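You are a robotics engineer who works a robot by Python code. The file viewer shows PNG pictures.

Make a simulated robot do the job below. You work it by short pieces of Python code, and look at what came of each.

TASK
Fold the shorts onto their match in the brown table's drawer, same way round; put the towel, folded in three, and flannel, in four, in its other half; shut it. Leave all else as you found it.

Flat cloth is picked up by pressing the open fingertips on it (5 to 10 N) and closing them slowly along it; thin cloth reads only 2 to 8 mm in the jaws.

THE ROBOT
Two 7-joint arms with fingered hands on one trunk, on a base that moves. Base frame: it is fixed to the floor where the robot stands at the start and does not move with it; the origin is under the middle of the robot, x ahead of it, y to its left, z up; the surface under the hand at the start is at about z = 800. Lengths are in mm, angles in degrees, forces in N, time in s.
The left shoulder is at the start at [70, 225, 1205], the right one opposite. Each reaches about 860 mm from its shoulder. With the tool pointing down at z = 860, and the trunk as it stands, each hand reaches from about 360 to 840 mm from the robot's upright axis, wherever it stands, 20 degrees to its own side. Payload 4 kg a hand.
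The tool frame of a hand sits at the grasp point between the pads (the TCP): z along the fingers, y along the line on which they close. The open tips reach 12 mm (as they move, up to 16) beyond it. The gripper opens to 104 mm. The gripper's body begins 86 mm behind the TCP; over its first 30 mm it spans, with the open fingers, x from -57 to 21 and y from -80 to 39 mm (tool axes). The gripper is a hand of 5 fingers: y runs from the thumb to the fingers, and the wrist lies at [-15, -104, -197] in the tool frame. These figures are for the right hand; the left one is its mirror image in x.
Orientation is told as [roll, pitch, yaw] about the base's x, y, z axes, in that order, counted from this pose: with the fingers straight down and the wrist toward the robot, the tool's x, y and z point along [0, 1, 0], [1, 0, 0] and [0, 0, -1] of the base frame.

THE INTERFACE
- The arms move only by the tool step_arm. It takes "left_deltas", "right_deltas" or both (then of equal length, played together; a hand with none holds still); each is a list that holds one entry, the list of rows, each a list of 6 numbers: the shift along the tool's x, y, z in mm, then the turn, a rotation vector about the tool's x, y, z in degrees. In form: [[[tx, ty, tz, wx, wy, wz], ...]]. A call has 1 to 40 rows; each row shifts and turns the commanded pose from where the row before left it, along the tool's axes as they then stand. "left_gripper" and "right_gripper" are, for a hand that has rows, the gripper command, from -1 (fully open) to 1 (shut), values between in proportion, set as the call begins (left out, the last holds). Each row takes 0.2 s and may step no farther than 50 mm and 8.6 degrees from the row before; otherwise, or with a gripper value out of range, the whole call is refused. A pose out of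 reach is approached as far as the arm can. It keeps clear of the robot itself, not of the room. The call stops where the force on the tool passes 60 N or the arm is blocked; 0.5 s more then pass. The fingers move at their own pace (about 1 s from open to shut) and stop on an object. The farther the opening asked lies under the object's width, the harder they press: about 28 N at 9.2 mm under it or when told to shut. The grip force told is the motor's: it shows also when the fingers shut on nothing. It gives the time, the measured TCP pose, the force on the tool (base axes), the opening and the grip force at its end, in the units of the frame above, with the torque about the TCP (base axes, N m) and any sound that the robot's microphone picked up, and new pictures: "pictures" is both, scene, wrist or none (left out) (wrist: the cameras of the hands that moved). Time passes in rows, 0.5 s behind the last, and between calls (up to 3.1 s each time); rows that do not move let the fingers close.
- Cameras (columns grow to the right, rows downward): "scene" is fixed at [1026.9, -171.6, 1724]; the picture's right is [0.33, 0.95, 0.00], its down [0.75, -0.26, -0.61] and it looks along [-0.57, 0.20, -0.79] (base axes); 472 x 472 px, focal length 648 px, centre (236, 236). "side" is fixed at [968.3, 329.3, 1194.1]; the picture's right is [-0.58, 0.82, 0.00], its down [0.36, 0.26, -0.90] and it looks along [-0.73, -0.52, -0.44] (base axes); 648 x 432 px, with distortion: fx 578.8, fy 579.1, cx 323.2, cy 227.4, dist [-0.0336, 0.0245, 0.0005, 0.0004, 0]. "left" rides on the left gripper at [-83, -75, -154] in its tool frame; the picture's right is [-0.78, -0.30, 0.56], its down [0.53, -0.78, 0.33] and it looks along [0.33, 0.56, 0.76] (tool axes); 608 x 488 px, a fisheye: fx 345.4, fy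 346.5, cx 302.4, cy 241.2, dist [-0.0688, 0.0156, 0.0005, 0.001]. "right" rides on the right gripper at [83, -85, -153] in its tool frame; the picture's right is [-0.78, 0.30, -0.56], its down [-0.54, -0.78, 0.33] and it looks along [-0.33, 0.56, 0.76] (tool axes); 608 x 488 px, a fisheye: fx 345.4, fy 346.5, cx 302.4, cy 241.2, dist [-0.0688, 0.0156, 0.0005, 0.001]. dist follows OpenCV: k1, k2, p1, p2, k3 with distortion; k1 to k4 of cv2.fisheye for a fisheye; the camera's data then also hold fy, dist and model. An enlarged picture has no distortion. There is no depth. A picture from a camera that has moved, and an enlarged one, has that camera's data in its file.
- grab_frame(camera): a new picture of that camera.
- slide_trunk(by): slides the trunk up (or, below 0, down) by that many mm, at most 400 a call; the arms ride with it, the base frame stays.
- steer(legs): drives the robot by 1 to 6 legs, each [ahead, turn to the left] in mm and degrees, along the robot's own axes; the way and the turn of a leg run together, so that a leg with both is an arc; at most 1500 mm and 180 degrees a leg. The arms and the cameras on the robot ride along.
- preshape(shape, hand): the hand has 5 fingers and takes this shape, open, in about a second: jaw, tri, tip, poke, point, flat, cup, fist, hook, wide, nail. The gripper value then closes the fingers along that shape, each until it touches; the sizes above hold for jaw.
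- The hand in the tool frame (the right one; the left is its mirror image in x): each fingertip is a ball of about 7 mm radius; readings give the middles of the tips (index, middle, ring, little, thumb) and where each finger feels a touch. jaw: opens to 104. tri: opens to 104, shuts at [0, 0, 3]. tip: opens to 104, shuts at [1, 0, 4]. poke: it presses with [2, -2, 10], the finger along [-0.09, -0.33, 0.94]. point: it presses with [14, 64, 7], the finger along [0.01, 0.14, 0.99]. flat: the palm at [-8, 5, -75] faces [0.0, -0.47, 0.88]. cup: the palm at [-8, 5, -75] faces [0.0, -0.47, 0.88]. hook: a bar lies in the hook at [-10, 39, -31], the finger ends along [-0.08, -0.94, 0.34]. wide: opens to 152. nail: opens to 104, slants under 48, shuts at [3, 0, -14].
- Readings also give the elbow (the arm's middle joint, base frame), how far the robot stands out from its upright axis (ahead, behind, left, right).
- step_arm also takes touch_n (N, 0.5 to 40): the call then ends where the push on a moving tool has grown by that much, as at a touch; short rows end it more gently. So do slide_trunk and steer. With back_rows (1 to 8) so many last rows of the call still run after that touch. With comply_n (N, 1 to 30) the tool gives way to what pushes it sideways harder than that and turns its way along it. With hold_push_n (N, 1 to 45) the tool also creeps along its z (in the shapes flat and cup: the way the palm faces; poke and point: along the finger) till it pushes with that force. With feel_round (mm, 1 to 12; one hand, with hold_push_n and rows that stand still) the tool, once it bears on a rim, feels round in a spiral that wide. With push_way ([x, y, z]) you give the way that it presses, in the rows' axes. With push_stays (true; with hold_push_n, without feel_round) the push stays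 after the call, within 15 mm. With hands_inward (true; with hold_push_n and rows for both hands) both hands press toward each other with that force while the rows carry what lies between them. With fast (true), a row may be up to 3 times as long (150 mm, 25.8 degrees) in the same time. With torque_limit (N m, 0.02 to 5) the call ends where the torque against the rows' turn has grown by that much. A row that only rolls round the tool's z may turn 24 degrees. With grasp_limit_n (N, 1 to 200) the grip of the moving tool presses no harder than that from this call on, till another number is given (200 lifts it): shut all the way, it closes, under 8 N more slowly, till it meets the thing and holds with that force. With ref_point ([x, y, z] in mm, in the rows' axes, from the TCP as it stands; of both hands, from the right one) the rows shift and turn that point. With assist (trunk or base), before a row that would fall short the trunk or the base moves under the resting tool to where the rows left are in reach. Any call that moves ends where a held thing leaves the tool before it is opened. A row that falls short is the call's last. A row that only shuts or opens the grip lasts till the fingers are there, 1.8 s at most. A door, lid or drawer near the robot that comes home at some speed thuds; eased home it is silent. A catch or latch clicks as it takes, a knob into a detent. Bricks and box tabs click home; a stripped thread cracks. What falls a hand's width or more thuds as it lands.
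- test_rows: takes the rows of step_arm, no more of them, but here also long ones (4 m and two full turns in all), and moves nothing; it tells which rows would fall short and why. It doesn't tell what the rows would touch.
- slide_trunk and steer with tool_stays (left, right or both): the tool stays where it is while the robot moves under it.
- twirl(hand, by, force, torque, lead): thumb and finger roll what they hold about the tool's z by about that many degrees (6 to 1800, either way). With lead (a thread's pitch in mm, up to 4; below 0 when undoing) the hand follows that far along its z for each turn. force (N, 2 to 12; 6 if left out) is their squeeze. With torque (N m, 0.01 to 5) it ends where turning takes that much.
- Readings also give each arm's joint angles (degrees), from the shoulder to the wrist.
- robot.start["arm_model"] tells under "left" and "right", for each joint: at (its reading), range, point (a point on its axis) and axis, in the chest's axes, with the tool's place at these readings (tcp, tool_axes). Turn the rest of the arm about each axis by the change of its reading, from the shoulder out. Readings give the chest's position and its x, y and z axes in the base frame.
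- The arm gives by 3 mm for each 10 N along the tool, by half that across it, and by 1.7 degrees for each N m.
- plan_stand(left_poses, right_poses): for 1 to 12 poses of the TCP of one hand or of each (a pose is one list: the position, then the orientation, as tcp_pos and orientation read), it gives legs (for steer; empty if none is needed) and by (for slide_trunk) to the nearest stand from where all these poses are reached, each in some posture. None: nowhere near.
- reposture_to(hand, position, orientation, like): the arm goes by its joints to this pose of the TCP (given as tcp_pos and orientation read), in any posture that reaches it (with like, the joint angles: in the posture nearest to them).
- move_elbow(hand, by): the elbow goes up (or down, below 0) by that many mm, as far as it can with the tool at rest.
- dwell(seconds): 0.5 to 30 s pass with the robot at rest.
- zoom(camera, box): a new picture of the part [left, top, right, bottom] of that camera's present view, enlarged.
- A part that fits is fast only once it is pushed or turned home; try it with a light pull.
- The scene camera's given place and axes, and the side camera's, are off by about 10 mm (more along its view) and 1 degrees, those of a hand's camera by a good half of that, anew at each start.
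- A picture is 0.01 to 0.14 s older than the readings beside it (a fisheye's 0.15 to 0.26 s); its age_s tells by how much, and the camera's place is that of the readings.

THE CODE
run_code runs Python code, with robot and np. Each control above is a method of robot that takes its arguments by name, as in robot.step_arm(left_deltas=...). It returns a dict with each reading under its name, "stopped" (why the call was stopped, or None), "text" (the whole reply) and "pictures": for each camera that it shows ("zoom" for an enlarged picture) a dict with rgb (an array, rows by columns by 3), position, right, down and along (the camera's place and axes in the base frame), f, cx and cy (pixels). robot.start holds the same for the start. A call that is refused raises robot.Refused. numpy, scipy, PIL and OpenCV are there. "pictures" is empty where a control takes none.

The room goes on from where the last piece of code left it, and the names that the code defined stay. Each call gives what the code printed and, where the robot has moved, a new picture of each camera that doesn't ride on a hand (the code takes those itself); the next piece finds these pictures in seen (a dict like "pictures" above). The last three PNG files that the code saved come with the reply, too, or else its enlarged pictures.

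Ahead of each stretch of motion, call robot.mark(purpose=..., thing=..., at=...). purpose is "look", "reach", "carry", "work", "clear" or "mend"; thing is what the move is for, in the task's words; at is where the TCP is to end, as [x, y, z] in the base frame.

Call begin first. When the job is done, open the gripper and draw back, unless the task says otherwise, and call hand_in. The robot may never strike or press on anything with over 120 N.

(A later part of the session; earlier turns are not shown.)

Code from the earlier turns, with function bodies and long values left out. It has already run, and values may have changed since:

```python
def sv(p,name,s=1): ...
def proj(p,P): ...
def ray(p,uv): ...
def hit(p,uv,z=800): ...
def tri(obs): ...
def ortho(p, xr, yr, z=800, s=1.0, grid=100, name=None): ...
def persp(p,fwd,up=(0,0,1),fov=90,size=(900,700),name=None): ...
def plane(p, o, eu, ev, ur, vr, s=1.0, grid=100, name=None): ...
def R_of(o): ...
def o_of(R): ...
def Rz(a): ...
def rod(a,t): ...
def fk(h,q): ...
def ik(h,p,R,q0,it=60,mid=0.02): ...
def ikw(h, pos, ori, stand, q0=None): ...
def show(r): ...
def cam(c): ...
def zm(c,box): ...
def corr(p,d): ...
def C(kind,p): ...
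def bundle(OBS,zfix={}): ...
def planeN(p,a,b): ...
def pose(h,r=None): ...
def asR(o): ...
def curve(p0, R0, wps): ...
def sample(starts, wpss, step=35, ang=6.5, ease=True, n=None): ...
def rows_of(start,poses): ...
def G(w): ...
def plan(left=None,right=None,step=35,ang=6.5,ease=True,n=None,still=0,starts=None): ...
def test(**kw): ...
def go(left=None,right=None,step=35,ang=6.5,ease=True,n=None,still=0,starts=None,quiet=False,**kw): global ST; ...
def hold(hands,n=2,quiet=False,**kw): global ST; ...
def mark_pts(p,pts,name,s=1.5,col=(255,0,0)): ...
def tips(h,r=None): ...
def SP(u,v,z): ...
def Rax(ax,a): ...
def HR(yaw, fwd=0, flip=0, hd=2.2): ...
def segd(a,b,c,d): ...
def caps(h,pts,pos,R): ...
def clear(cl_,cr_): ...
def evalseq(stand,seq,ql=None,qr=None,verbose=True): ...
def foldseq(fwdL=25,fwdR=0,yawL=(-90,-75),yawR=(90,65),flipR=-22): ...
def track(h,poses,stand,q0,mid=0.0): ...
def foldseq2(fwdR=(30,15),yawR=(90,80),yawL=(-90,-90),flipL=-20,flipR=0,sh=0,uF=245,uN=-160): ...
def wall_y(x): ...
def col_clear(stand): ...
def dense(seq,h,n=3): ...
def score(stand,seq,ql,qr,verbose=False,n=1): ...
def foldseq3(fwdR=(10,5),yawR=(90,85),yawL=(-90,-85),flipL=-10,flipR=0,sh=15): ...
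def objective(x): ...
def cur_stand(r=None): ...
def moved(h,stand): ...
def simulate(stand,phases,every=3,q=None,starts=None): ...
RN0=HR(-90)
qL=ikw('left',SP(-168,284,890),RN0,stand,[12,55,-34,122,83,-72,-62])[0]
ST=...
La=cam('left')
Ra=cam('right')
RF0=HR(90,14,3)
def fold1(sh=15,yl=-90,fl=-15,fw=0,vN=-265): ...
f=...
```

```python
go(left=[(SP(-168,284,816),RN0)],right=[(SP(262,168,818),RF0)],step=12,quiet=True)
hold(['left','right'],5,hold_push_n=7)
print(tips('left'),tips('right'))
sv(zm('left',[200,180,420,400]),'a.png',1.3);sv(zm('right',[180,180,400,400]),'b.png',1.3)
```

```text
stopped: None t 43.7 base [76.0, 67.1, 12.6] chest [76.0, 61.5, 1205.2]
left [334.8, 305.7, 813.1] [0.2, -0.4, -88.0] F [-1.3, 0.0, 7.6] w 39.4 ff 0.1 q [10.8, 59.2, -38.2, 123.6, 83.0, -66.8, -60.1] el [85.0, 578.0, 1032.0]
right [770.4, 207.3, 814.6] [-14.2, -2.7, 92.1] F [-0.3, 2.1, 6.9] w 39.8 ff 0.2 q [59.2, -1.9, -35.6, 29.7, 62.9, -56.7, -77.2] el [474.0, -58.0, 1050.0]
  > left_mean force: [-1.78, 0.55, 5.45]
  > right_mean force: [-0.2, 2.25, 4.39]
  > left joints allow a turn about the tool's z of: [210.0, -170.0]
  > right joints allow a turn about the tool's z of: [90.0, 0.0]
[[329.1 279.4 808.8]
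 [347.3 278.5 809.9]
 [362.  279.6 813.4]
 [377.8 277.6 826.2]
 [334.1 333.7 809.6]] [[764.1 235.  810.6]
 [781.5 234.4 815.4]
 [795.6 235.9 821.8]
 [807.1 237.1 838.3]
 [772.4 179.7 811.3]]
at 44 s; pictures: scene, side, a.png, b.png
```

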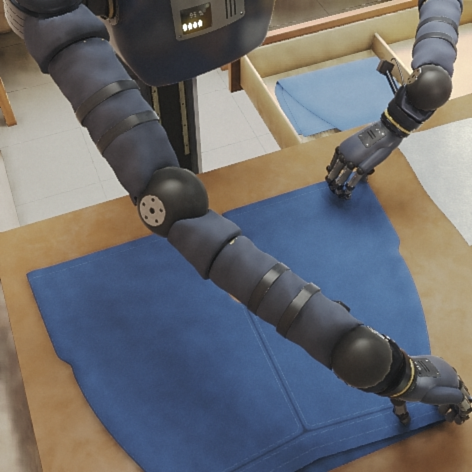

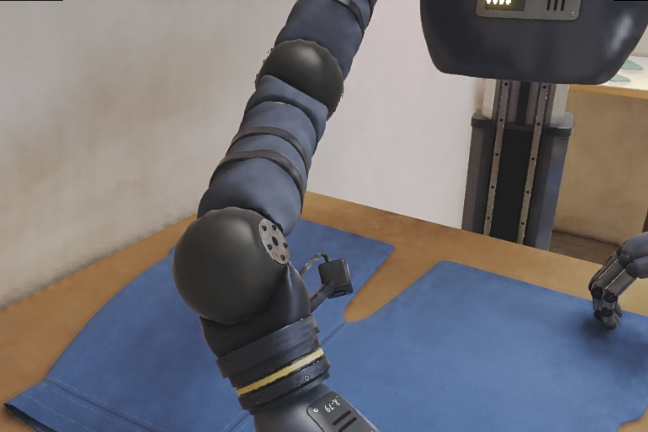

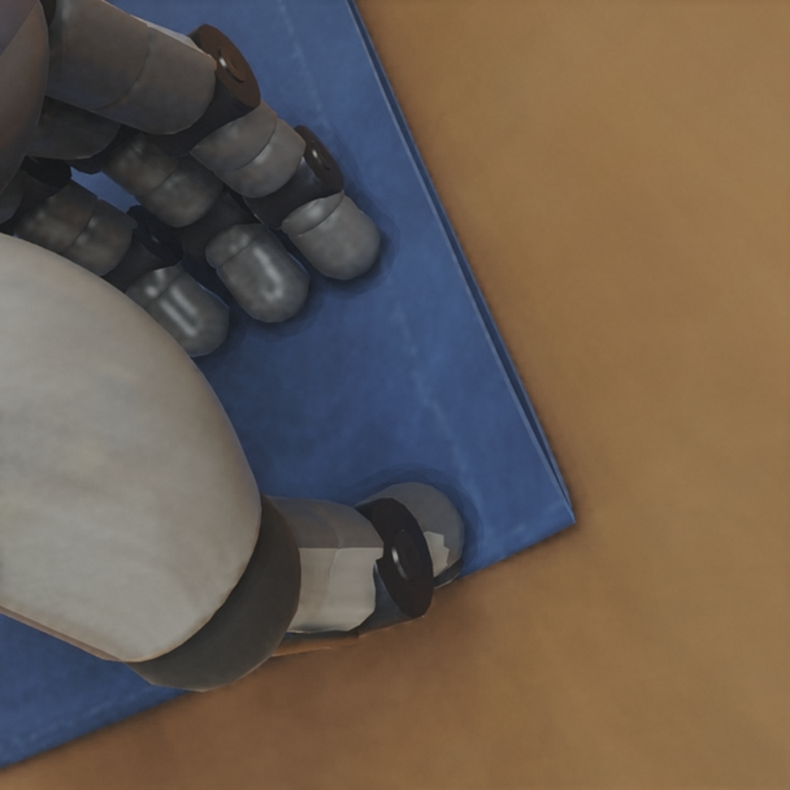

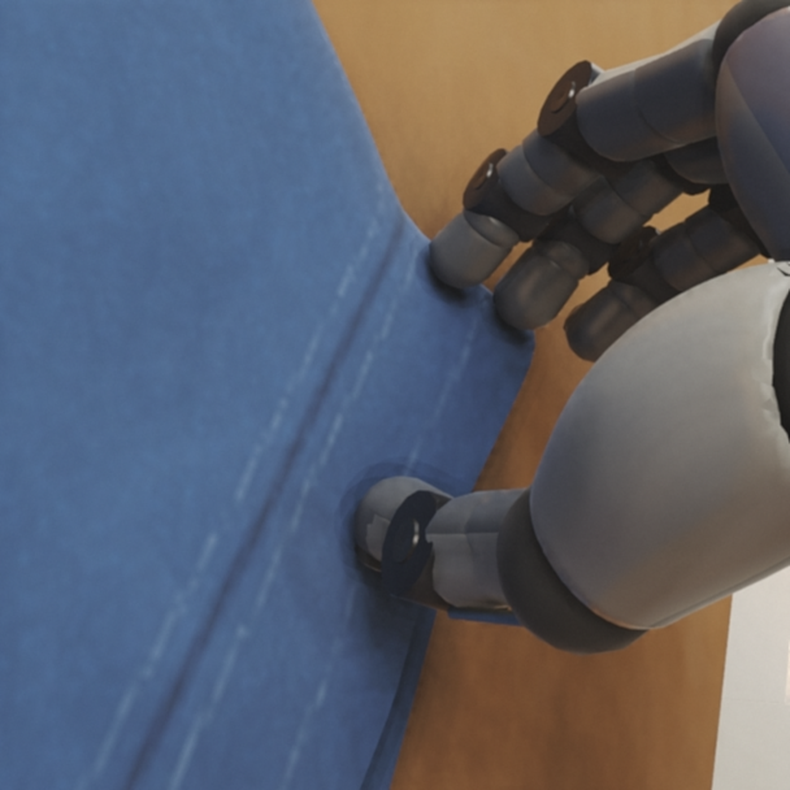

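```python
robot.mark(purpose='work',thing='shorts, pinch the corners',at=ST['left_tcp_pos'])
hold(['left','right'],8,hold_push_n=7,left_gripper=1,right_gripper=1,grasp_limit_n=7)
print(tips('left'),tips('right'))
sv(zm('left',[200,180,420,400]),'a.png',1.3);sv(zm('right',[180,180,400,400]),'b.png',1.3)
```

```text
stopped: None t 45.9 base [76.0, 67.1, 12.6] chest [76.1, 61.0, 1205.1]
left [335.3, 304.7, 813.7] [0.2, -0.5, -87.9] F [0.2, -2.0, 7.8] w 0.0 ff 6.8 q [10.9, 59.1, -38.2, 123.7, 82.9, -66.8, -59.9] el [85.0, 577.0, 1031.0]
right [770.5, 208.5, 814.1] [-14.3, -3.0, 92.2] F [0.7, 1.6, 5.3] w 2.3 ff 7.0 q [59.2, -2.1, -35.4, 29.2, 63.2, -56.5, -77.7] el [474.0, -56.0, 1051.0]
  > left_mean force: [0.14, -1.25, 6.89]
  > right_mean force: [-0.18, 1.16, 6.51]
  > left joints allow a turn about the tool's z of: [210.0, -170.0]
  > right joints allow a turn about the tool's z of: [90.0, 0.0]
[[330.1 298.3 808.5]
 [346.6 298.1 810.2]
 [362.6 305.2 814.1]
 [377.8 304.1 825.5]
 [336.3 314.8 810.4]] [[765.  214.8 808.7]
 [782.1 211.9 813.4]
 [796.2 209.5 819.7]
 [808.  210.  836.3]
 [773.6 193.6 810.4]]
at 46 s; pictures: scene, side, a.png, b.png
```

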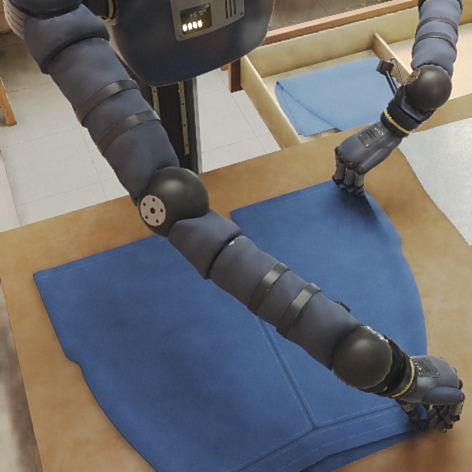

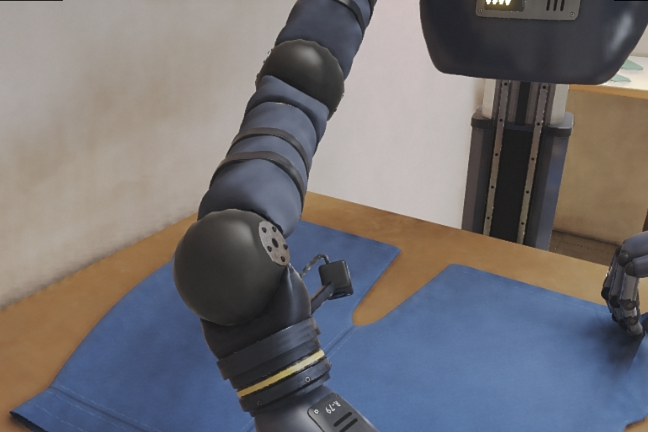

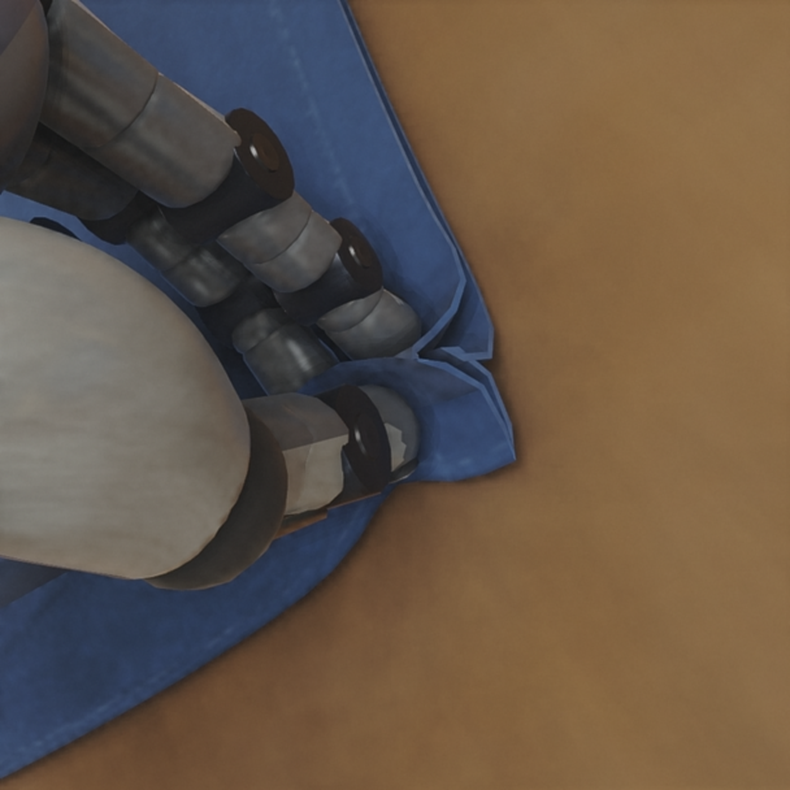

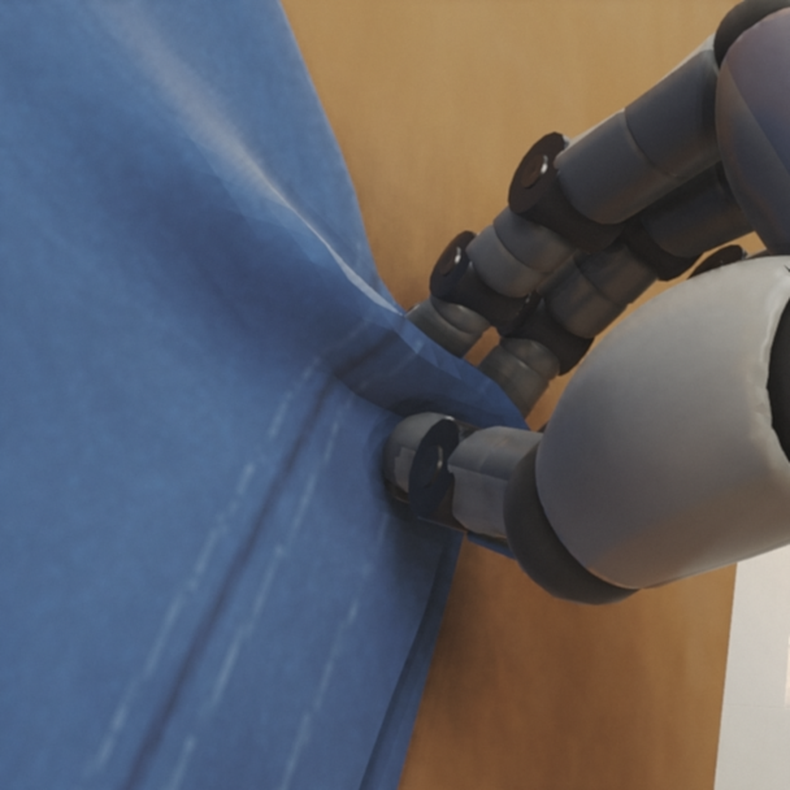

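```python
robot.mark(purpose='work',thing='shorts, fold leg onto leg',at=SP(-168,90,1000).round().tolist())
go(left=[(SP(-168,284,830),RN0),(SP(-168,280,915),RN0),(SP(-168,205,980),HR(-90,0,-2)),(SP(-168,85,1000),HR(-90,0,-6))],
   right=[(SP(263,168,830),RF0),(SP(262,166,905),HR(90,14,3)),(SP(260,130,925),HR(90,13,4)),(SP(260,70,930),HR(90,12,6))],
   step=25,left_gripper=1,right_gripper=1,grasp_limit_n=200)
sv(cam('left'),'a.png',1.4);sv(cam('right'),'b.png',1.4)
ortho(C('scene',cam('scene')),(180,860),(-400,460),z=804,s=1.3,grid=50,name='c.png')
```

```text
stopped: None t 49.6 base [76.0, 67.1, 12.5] chest [77.5, 61.6, 1205.2]
left [342.2, 107.6, 995.1] [0.0, -5.3, -87.8] F [-2.2, 2.6, -1.4] w 0.0 ff 27.5 q [44.9, 26.1, -51.4, 138.5, 75.8, -85.4, -7.1] el [286.0, 473.0, 999.0]
right [770.1, 108.6, 926.2] [-11.7, -5.6, 92.1] F [-0.3, 1.3, 0.8] w 0.0 ff 28.0 q [56.2, 14.8, -30.1, 59.0, 66.8, -76.2, -65.1] el [481.0, -156.0, 1041.0]
  > left joints allow a turn about the tool's z of: [200.0, -10.0]
  > right joints allow a turn about the tool's z of: [190.0, -40.0]
at 50 s; pictures: scene, side, a.png, b.png, c.png
```

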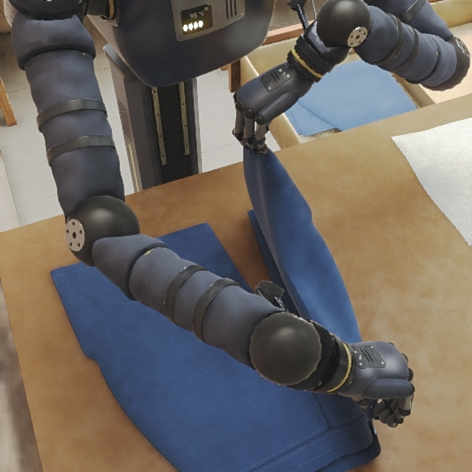

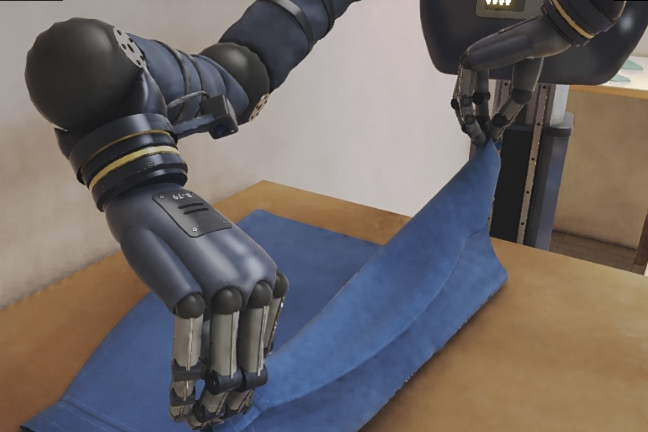

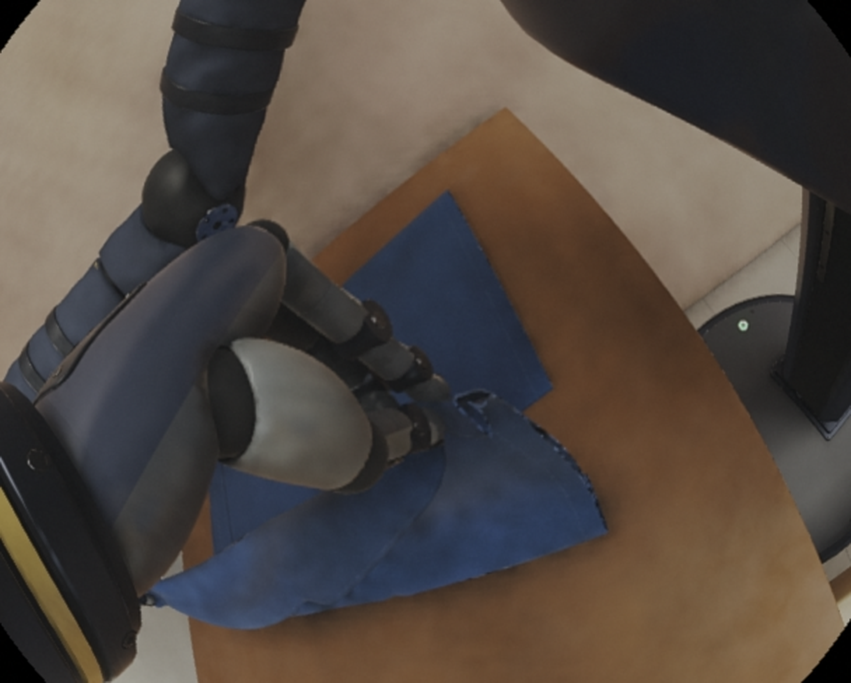

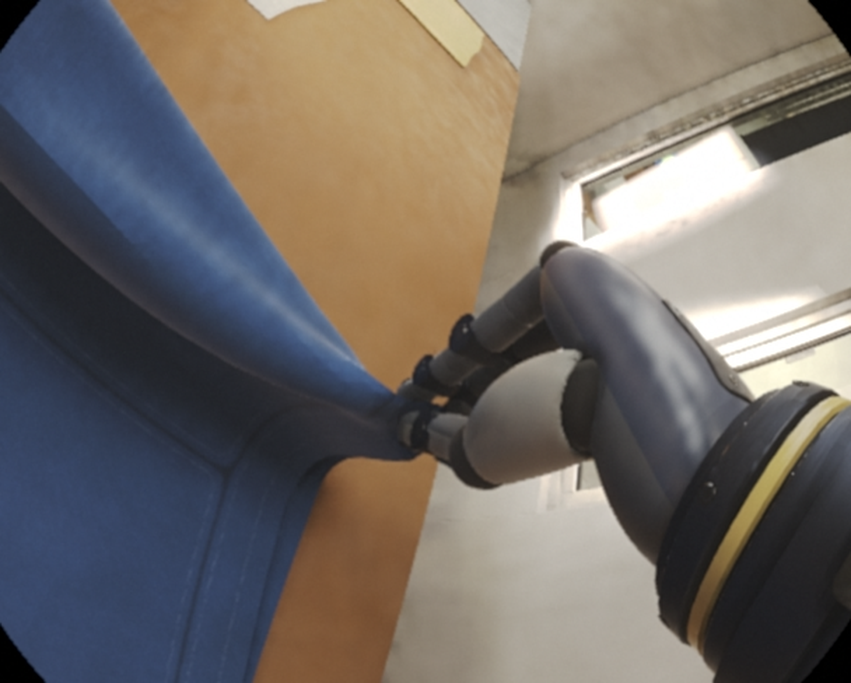

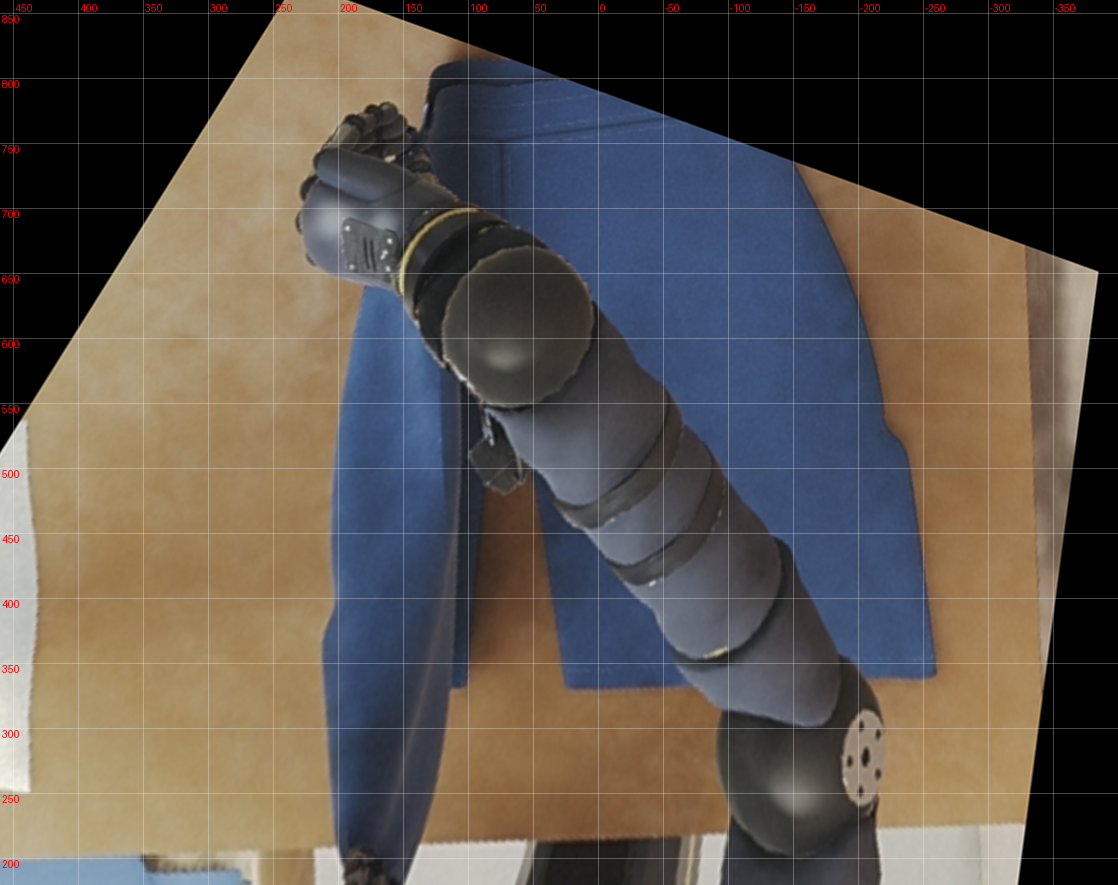

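```python
E0=np.array([521,67,0.])
Lw=[(SP(-168,-20,1022),HR(-90,0,-9)),(SP(-168,-120,980),HR(-90,0,-14)),(SP(-168,-200,902),HR(-90,0,-15)),(SP(-168,-250,832),HR(-90,0,-15))]
Rw=[(SP(260,-10,930),HR(90,12,8)),(SP(261,-65,910),HR(90,10,8)),(SP(262,-110,868),HR(90,9,6)),(SP(262,-135,832),HR(90,8,4))]
test(left=Lw+[(SP(-168,-300,824),HR(-90,0,-25))],right=Rw+[(SP(262,-185,824),HR(90,8,0))],step=25)
q_,s_=simulate(cur_stand(),[('fold',{'left':Lw,'right':Rw}),('brush',{'left':[(SP(-168,-300,824),HR(-90,0,-25))],'right':[(SP(262,-185,824),HR(90,8,0))]})],starts={h:pose(h) for h in ('left','right')})
```

```text
19 rows: every row is in reach
left fingertips at the last pose, as now bent (base frame): [[357.0, -248.0, 823.0], [377.0, -244.0, 824.0], [392.0, -239.0, 825.0], [406.0, -235.0, 838.0], [364.0, -235.0, 820.0]]
right fingertips at the last pose, as now bent (base frame): [[784.0, -103.0, 818.0], [803.0, -107.0, 821.0], [818.0, -107.0, 826.0], [831.0, -105.0, 841.0], [791.0, -117.0, 820.0]]
fold gap 23 wall 66
    left err 0 q [ 33. -11. -81.  90.  44. -53. -14.] margin [ 99.  12.  66.   7.  89.  29. 158.] elbow [288. 257. 938.] min ez 938
    right err 0 q [ 54.  24. -25.  41.  75. -79. -90.] margin [114.  39. 118.  39.  89.  34.  82.] elbow [ 472. -213. 1039.] min ez 1038
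brush gap 58 wall 53
    left err 0 q [ 30. -14. -82.  81.  49. -39. -24.] margin [ 96.   9.  65.  57. 115.  67. 148.] elbow [274. 233. 933.] min ez 933
    right err 0 q [ 55.  27. -26.  37.  73. -80. -94.] margin [115.  48. 121.  35.  90.  35.  78.] elbow [ 472. -228. 1048.] min ez 1042
at 50 s; pictures: scene, side
```

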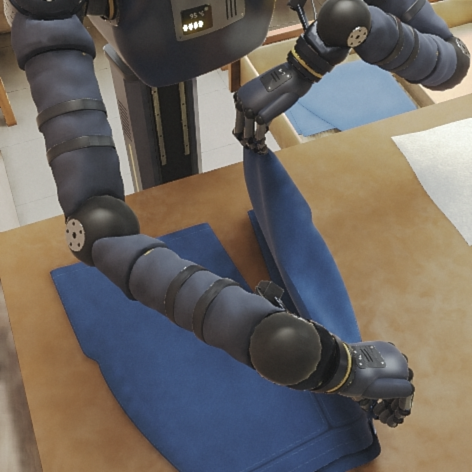

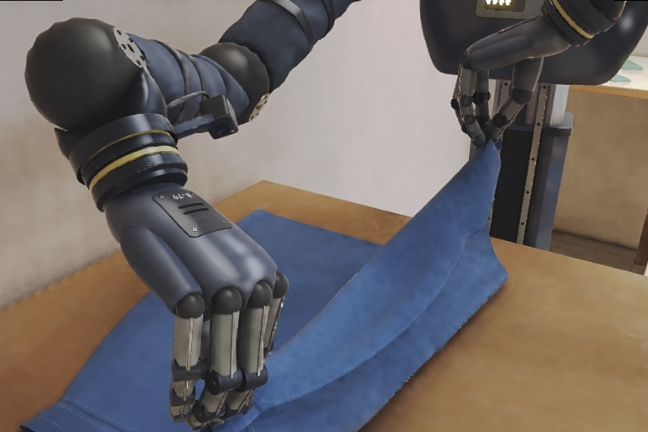

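```python
robot.mark(purpose='work',thing='shorts, fold leg onto leg',at=Lw[-1][0].round().tolist())
go(left=Lw,right=Rw,step=25)
sv(cam('left'),'a.png',1.4);sv(cam('right'),'b.png',1.4)
ortho(C('scene',cam('scene')),(180,860),(-400,260),z=808,s=1.3,grid=50,name='c.png')
```

```text
stopped: None t 54.3 base [76.0, 67.1, 12.6] chest [77.5, 61.6, 1204.9]
left [362.6, -189.4, 832.7] [-0.2, -15.2, -88.0] F [-0.2, 2.0, 0.9] w 0.0 ff 28.0 q [42.9, -9.9, -89.6, 90.2, 47.8, -45.6, -5.5] el [327.0, 270.0, 969.0]
right [789.0, -57.3, 831.5] [-8.1, -4.5, 92.2] F [-1.2, -0.9, -0.1] w 0.0 ff 28.4 q [53.7, 24.1, -24.2, 39.9, 74.6, -79.1, -90.6] el [472.0, -211.0, 1039.0]
  > left joints allow a turn about the tool's z of: [30.0, -20.0]
  > right joints allow a turn about the tool's z of: [70.0, -10.0]
at 54 s; pictures: scene, side, a.png, b.png, c.png
```

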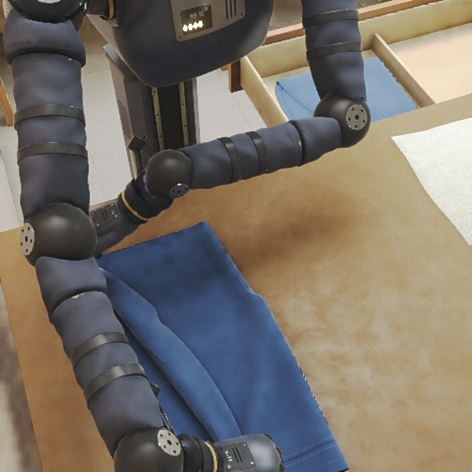

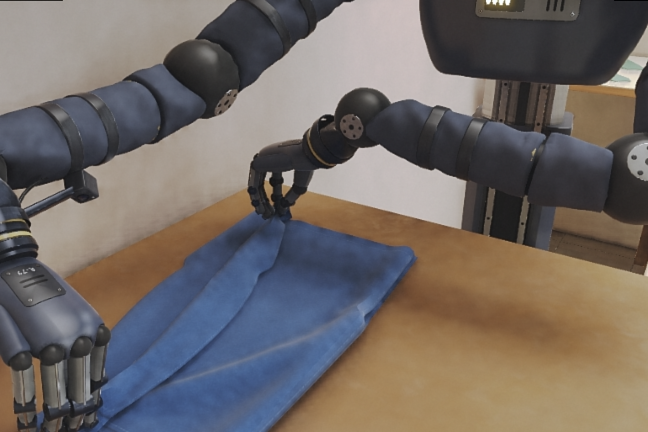

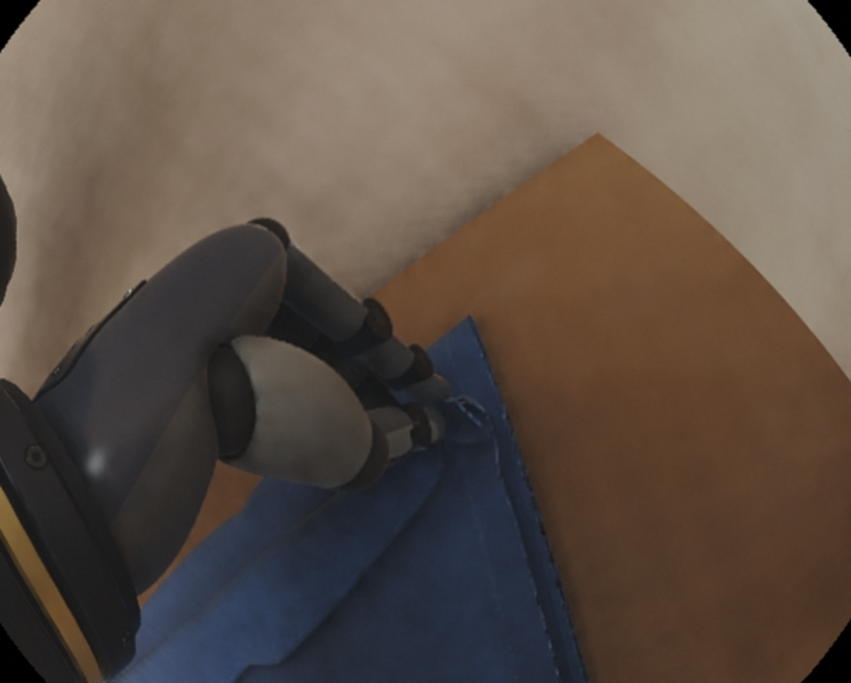

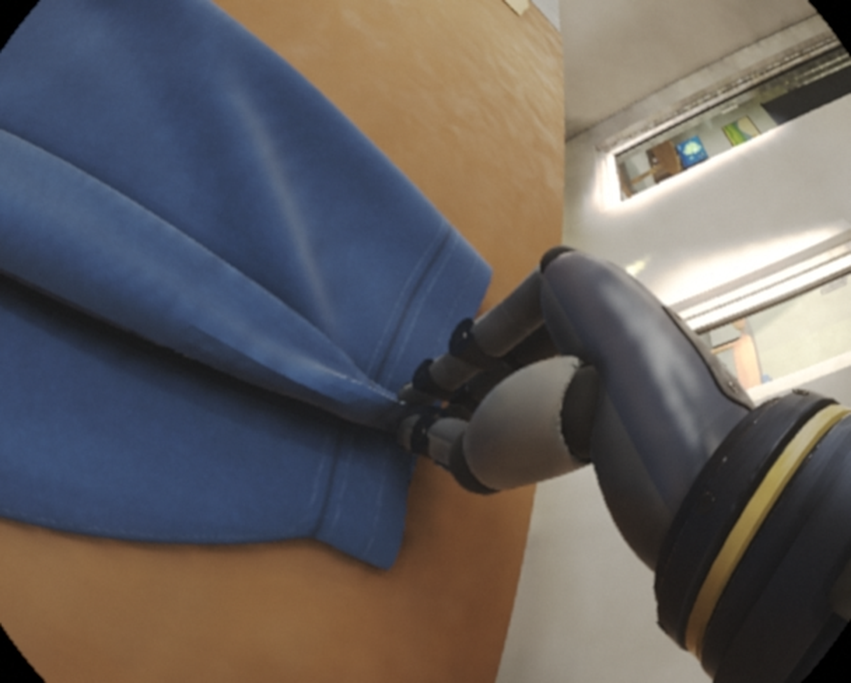

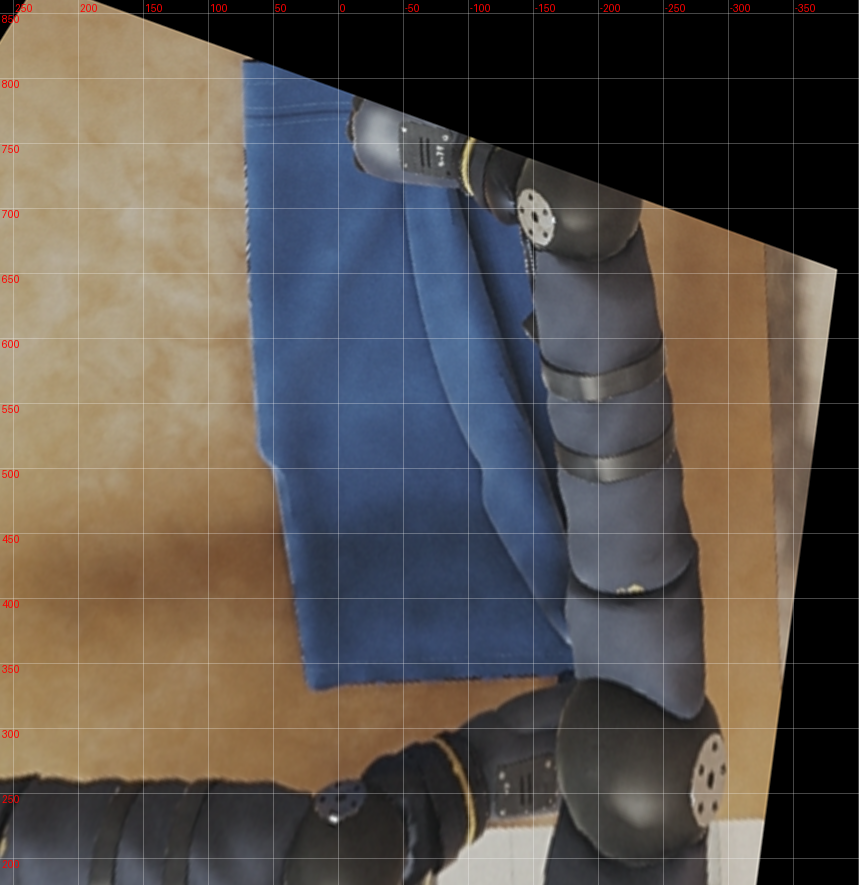

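```python
robot.mark(purpose='work',thing='shorts, release the folded edge',at=SP(-168,-254,823).round().tolist())
go(left=[(SP(-170,-254,824),HR(-90,0,-15))],right=[(SP(262,-138,823),HR(90,8,2))],n=2,still=2,left_gripper=G(34),right_gripper=G(34))
print(tips('left'),tips('right'))
sv(cam('left'),'a.png',1.4);sv(cam('right'),'b.png',1.4)
```

```text
stopped: None t 55.5 base [76.0, 67.1, 12.5] chest [77.4, 61.3, 1204.9]
left [360.4, -194.0, 824.4] [-0.2, -15.2, -87.4] F [-0.6, 1.5, 1.6] w 34.3 ff 0.1 q [41.8, -10.4, -90.2, 88.9, 46.4, -44.8, -5.1] el [322.1, 266.0, 965.0]
right [788.6, -61.4, 822.8] [-8.0, -1.7, 92.2] F [1.6, 1.1, 0.5] w 35.5 ff 5.5 q [53.8, 23.9, -25.6, 39.7, 72.6, -78.5, -90.0] el [472.0, -210.0, 1039.0]
  > left_mean force: [-0.6, 1.16, 1.77]
  > right_mean force: [1.29, 1.05, 0.66]
  > left joints allow a turn about the tool's z of: [30.0, -10.0]
  > right joints allow a turn about the tool's z of: [70.0, -10.0]
[[ 355.6 -218.7  826.6]
 [ 372.8 -218.2  826.7]
 [ 389.2 -216.7  830.4]
 [ 403.1 -215.1  842.5]
 [ 359.4 -170.9  815.9]] [[782.3 -36.  819.3]
 [799.2 -35.9 820.8]
 [814.7 -37.7 827. ]
 [828.2 -36.2 841. ]
 [790.4 -86.2 819.8]]
at 56 s; pictures: scene, side, a.png, b.png
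```

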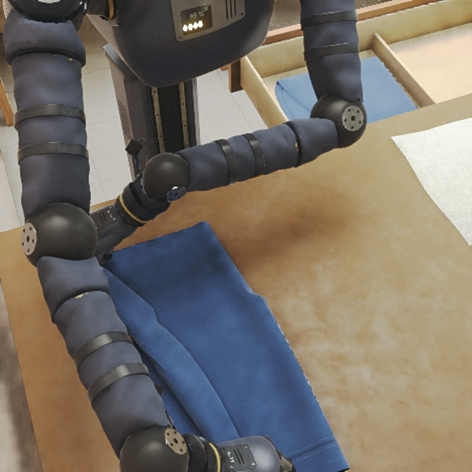

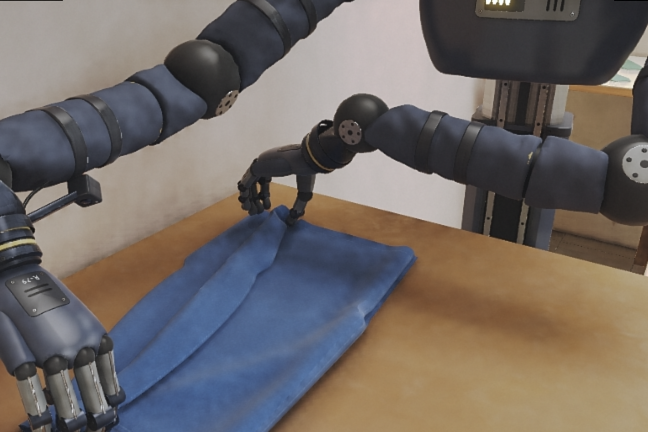

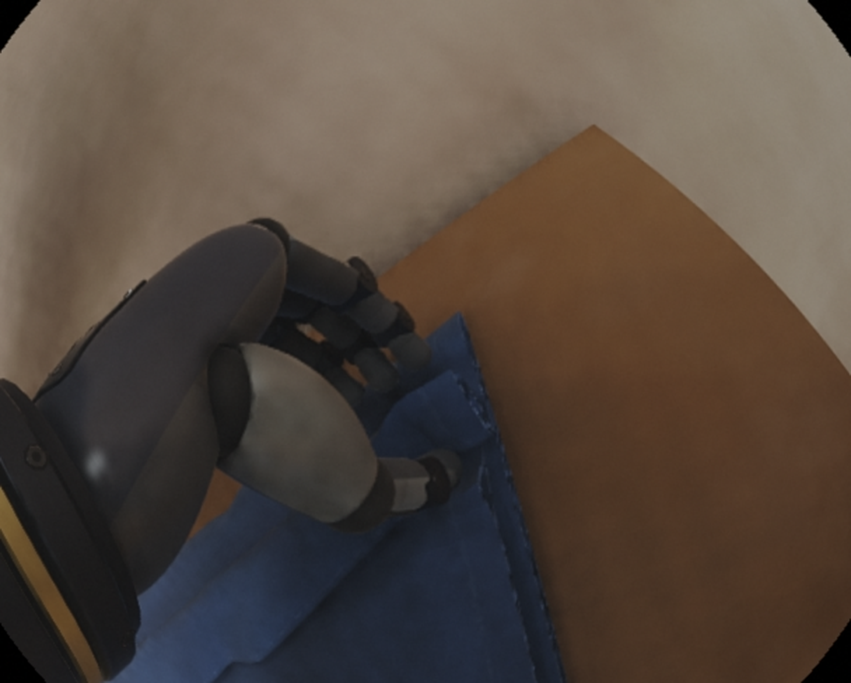

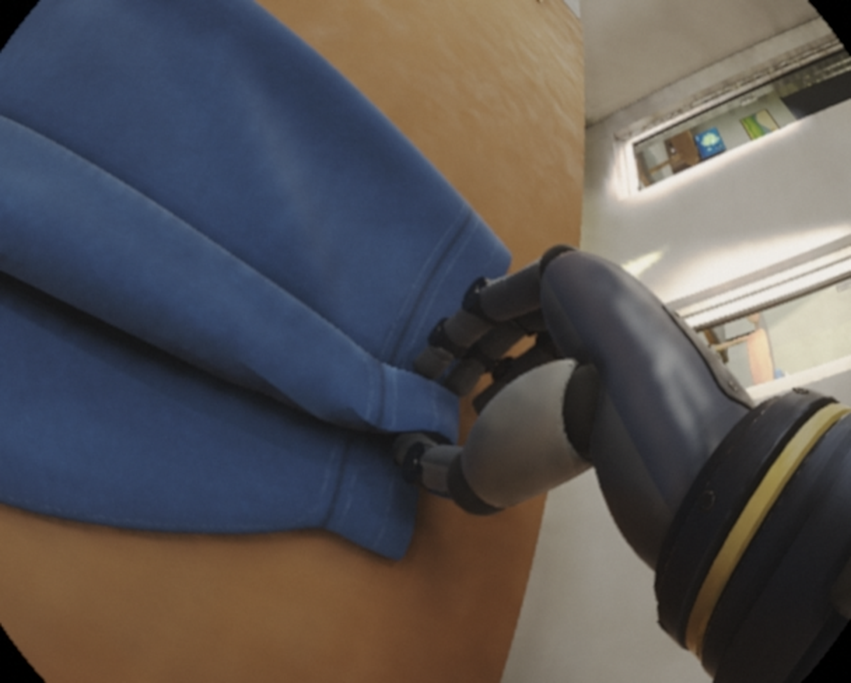

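```python
Lw=[(SP(-168,-328,827.5),HR(-90,0,-24))];Rw=[(SP(262,-212,822),HR(90,8,-2))]
t=test(left=Lw,right=Rw,step=12)
q_,s_=simulate(cur_stand(),[('brush',{'left':Lw,'right':Rw})],starts={h:pose(h) for h in ('left','right')})
```

```text
8 rows: left hand would fall short: row 5, 6, 7, 8 (row 5: the arm would meet the robot's body; short by 11.0 mm and 1.0 degrees; no clear posture reaches the last pose from here; with assist the robot looks for a place from which the rows are in reach)
left fingertips at the last pose, as now bent (base frame): [[360.0, -291.0, 833.0], [377.0, -290.0, 834.0], [394.0, -288.0, 837.0], [408.0, -285.0, 850.0], [365.0, -245.0, 815.0]]
right fingertips at the last pose, as now bent (base frame): [[784.0, -112.0, 817.0], [801.0, -111.0, 820.0], [816.0, -115.0, 825.0], [830.0, -111.0, 839.0], [791.0, -153.0, 821.0]]
brush gap 57 wall 46
    left err 0 q [ 39. -19. -91.  75.  51. -32. -13.] margin [105.   4.  56.  58. 113.  73. 159.] elbow [312. 213. 968.] min ez 965
    right err 0 q [ 55.  29. -26.  36.  72. -81. -96.] margin [115.  48. 121.  34.  91.  34.  76.] elbow [ 473. -236. 1053.] min ez 1042
at 56 s; pictures: scene, side
```

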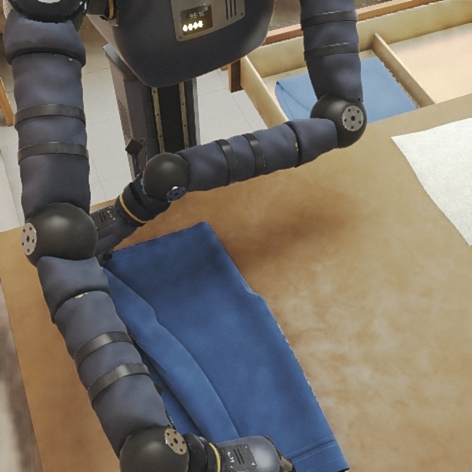

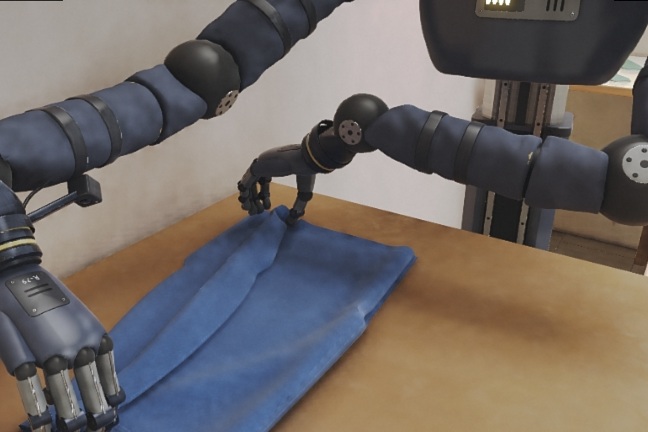

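```python
Lw=[(SP(-168,-290,829),HR(-90,0,-27)),(SP(-168,-324,833),HR(-90,0,-36))];Rw=[(SP(262,-175,822),HR(90,8,0)),(SP(262,-212,822),HR(90,8,-2))]
t=test(left=Lw,right=Rw,step=12,ang=4)
if 'every row is in reach' in t['text']:
    robot.mark(purpose='work',thing='shorts, roll the turned edge flat',at=Lw[-1][0].round().tolist())
    go(left=Lw,right=Rw,step=12,ang=4)
    sv(cam('left'),'a.png',1.4);sv(cam('right'),'b.png',1.4)
```

```text
8 rows: left hand would fall short: row 8 (row 8: the arm would meet the robot's body; short by 4.0 mm and 1.0 degrees; the last pose is in reach with the trunk moved by -50.0 mm; with assist the robot looks for a place from which the rows are in reach)
left fingertips at the last pose, as now bent (base frame): [[360.0, -285.0, 844.0], [377.0, -284.0, 844.0], [394.0, -281.0, 847.0], [408.0, -276.0, 859.0], [365.0, -244.0, 816.0]]
right fingertips at the last pose, as now bent (base frame): [[784.0, -112.0, 817.0], [801.0, -111.0, 820.0], [816.0, -115.0, 826.0], [830.0, -111.0, 840.0], [791.0, -153.0, 821.0]]
at 56 s; pictures: scene, side
```

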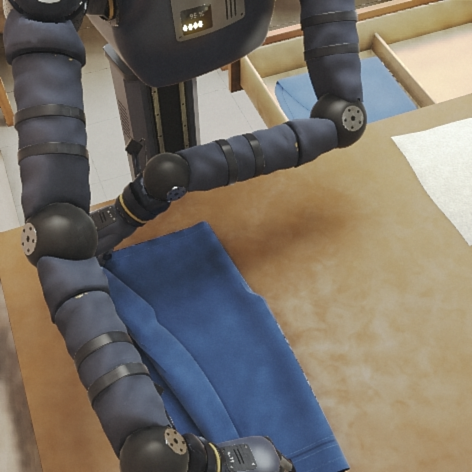

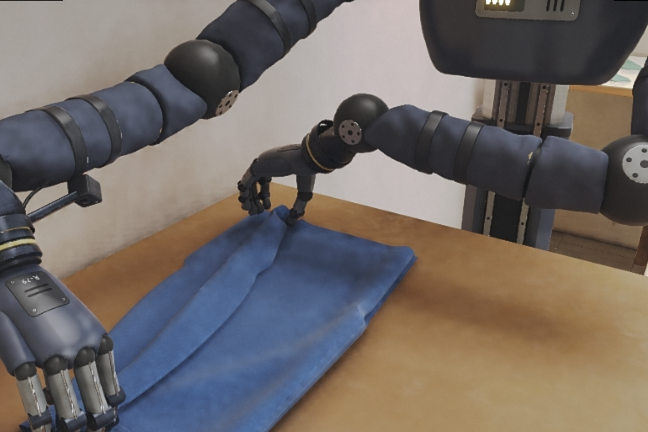

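```python
Lw=[(SP(-168,-288,829),HR(-90,0,-27)),(SP(-168,-318,833),HR(-90,0,-37))];Rw=[(SP(262,-175,822),HR(90,8,0)),(SP(262,-210,822),HR(90,8,-2))]
t=test(left=Lw,right=Rw,step=12,ang=4)
if 'every row is in reach' in t['text']:
    robot.mark(purpose='work',thing='shorts, roll the turned edge flat',at=Lw[-1][0].round().tolist())
    go(left=Lw,right=Rw,step=12,ang=4)
    sv(cam('left'),'a.png',1.4);sv(cam('right'),'b.png',1.4)
```

```text
8 rows: every row is in reach
left fingertips at the last pose, as now bent (base frame): [[360.0, -279.0, 844.0], [377.0, -278.0, 844.0], [394.0, -275.0, 848.0], [407.0, -270.0, 859.0], [365.0, -239.0, 816.0]]
right fingertips at the last pose, as now bent (base frame): [[784.0, -110.0, 817.0], [801.0, -109.0, 820.0], [816.0, -113.0, 826.0], [830.0, -109.0, 840.0], [791.0, -151.0, 821.0]]
stopped: None t 58.2 base [76.0, 67.1, 12.5] chest [77.4, 61.5, 1204.8]
left [365.5, -257.1, 833.1] [0.3, -37.0, -88.1] F [-0.7, 1.3, -0.9] w 34.3 ff 0.0 q [43.4, -13.4, -99.1, 77.2, 64.1, -10.9, -19.9] el [328.0, 250.0, 973.0]
right [790.4, -133.2, 822.4] [-7.8, 1.6, 92.3] F [0.4, 2.8, -1.0] w 32.4 ff 0.1 q [55.2, 28.5, -25.1, 35.6, 72.3, -81.5, -95.8] el [473.0, -235.0, 1052.0]
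  > left joints allow a turn about the tool's z of: [0.0, 0.0]
  > right joints allow a turn about the tool's z of: [70.0, -10.0]
at 58 s; pictures: scene, side, a.png, b.png
```

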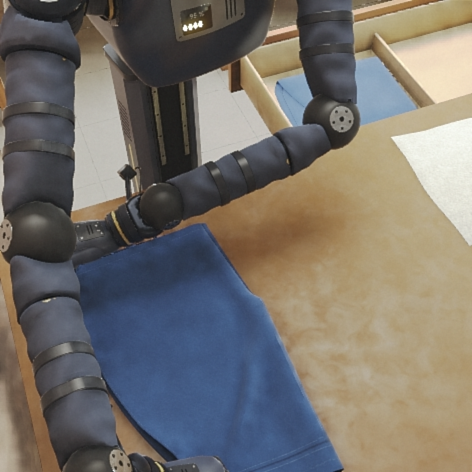

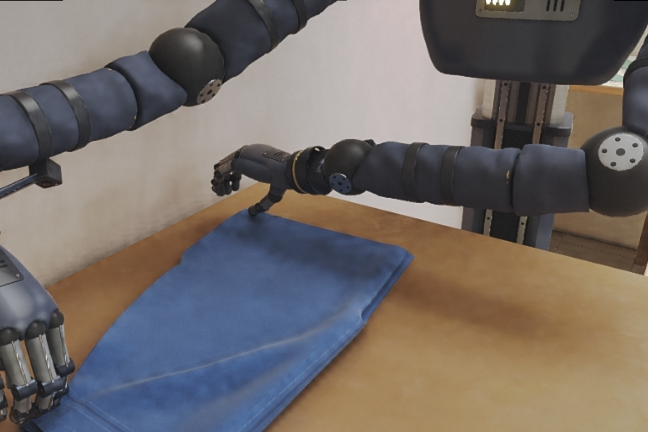

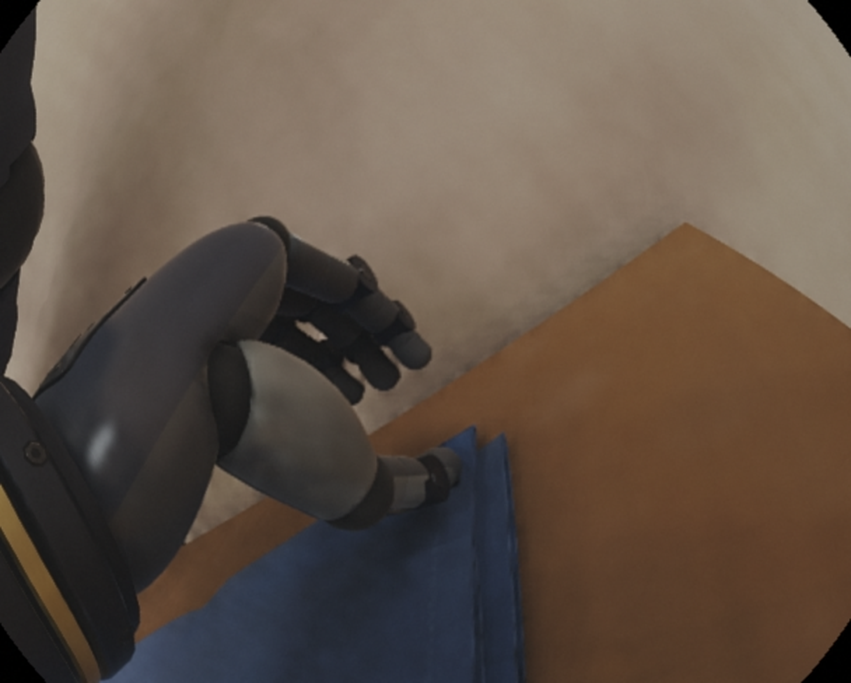

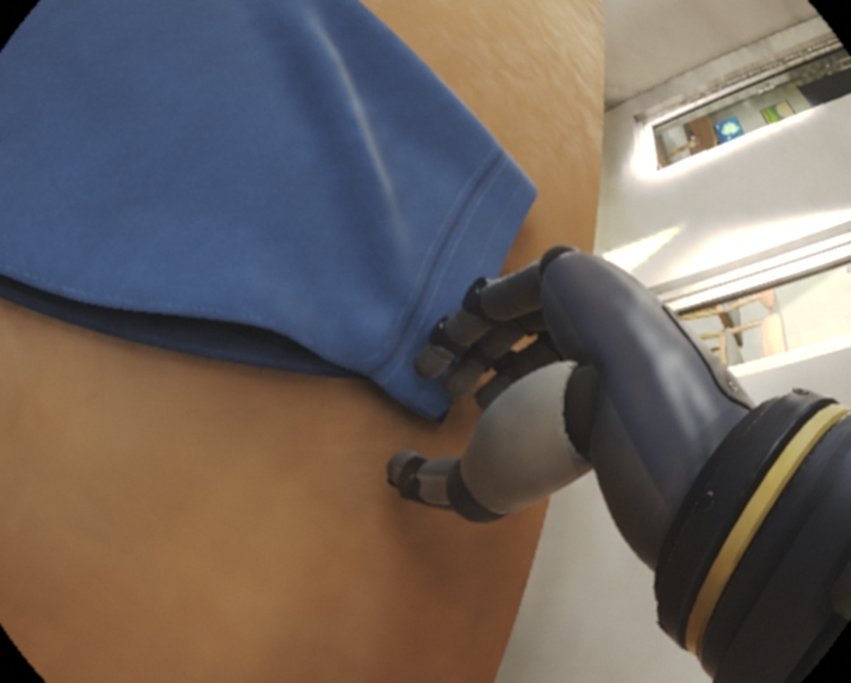

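```python
UF=16
RY=HR(0)
Lw=[(SP(-165,-290,870),HR(-90,0,-33)),(SP(-110,-120,900),HR(-60,0,-12)),(SP(-20,-20,900),HR(-20,0,0)),(SP(UF,-35,880),RY)]
Rw=[(SP(260,-200,865),HR(85,8,0)),(SP(240,-200,900),HR(45,8,0)),(SP(130,-245,900),HR(5,0,0)),(SP(UF,-260,880),RY)]
t=test(left=Lw,right=Rw)
q_,s_=simulate(cur_stand(),[('to',{'left':Lw,'right':Rw}),('down',{'left':[(SP(UF,-35,818),RY)],'right':[(SP(UF,-260,818),RY)]}),
   ('lift',{'left':[(SP(UF,-35,1120),HR(0,30))],'right':[(SP(UF,-260,1120),HR(0,30))]})],starts={h:pose(h) for h in ('left','right')})
```

```text
19 rows: every row is in reach
left fingertips at the last pose, as now bent (base frame): [[562.0, 28.0, 877.0], [562.0, 45.0, 877.0], [561.0, 62.0, 881.0], [564.0, 76.0, 894.0], [513.0, 32.0, 878.0]]
right fingertips at the last pose, as now bent (base frame): [[570.0, -184.0, 876.0], [571.0, -201.0, 876.0], [573.0, -217.0, 880.0], [574.0, -233.0, 892.0], [522.0, -192.0, 876.0]]
to gap 19 wall -82
    left err 0 q [ 39.  -4. -66. 101.   3. -99.  59.] margin [102.  12.  54.  25. 107.  16. 113.] elbow [313. 302. 955.] min ez 941
    right err 0 q [-15.  43.  10. 134.  28. -82.  32.] margin [ 51.  53. 123.  10.  91.  32.  82.] elbow [ 202. -375.  969.] min ez 969
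down gap 19 wall -78
    left err 0 q [ 35.  -2. -69.  95.   0. -90.  61.] margin [101.  20.  78.  45. 162.  18. 111.] elbow [293. 310. 939.] min ez 939
    right err 0 q [-19.  39.   6. 127.  22. -71.  30.] margin [ 47.  62. 138.  12. 137.  36. 140.] elbow [ 177. -361.  957.] min ez 957
lift gap 19 wall -139
    left err 0 q [  51.  -14.  -61.  119.  -17. -114.   46.] margin [102.   9.  77.  25. 147.   1. 111.] elbow [ 363.  254. 1013.] min ez 942
    right err 29 q [ -3.  61.  37. 144.  55. -86.  38.] margin [ 45.  63. 110.   0. 109.  29. 134.] elbow [ 266. -429. 1056.] min ez 960
at 58 s; pictures: scene, side
```

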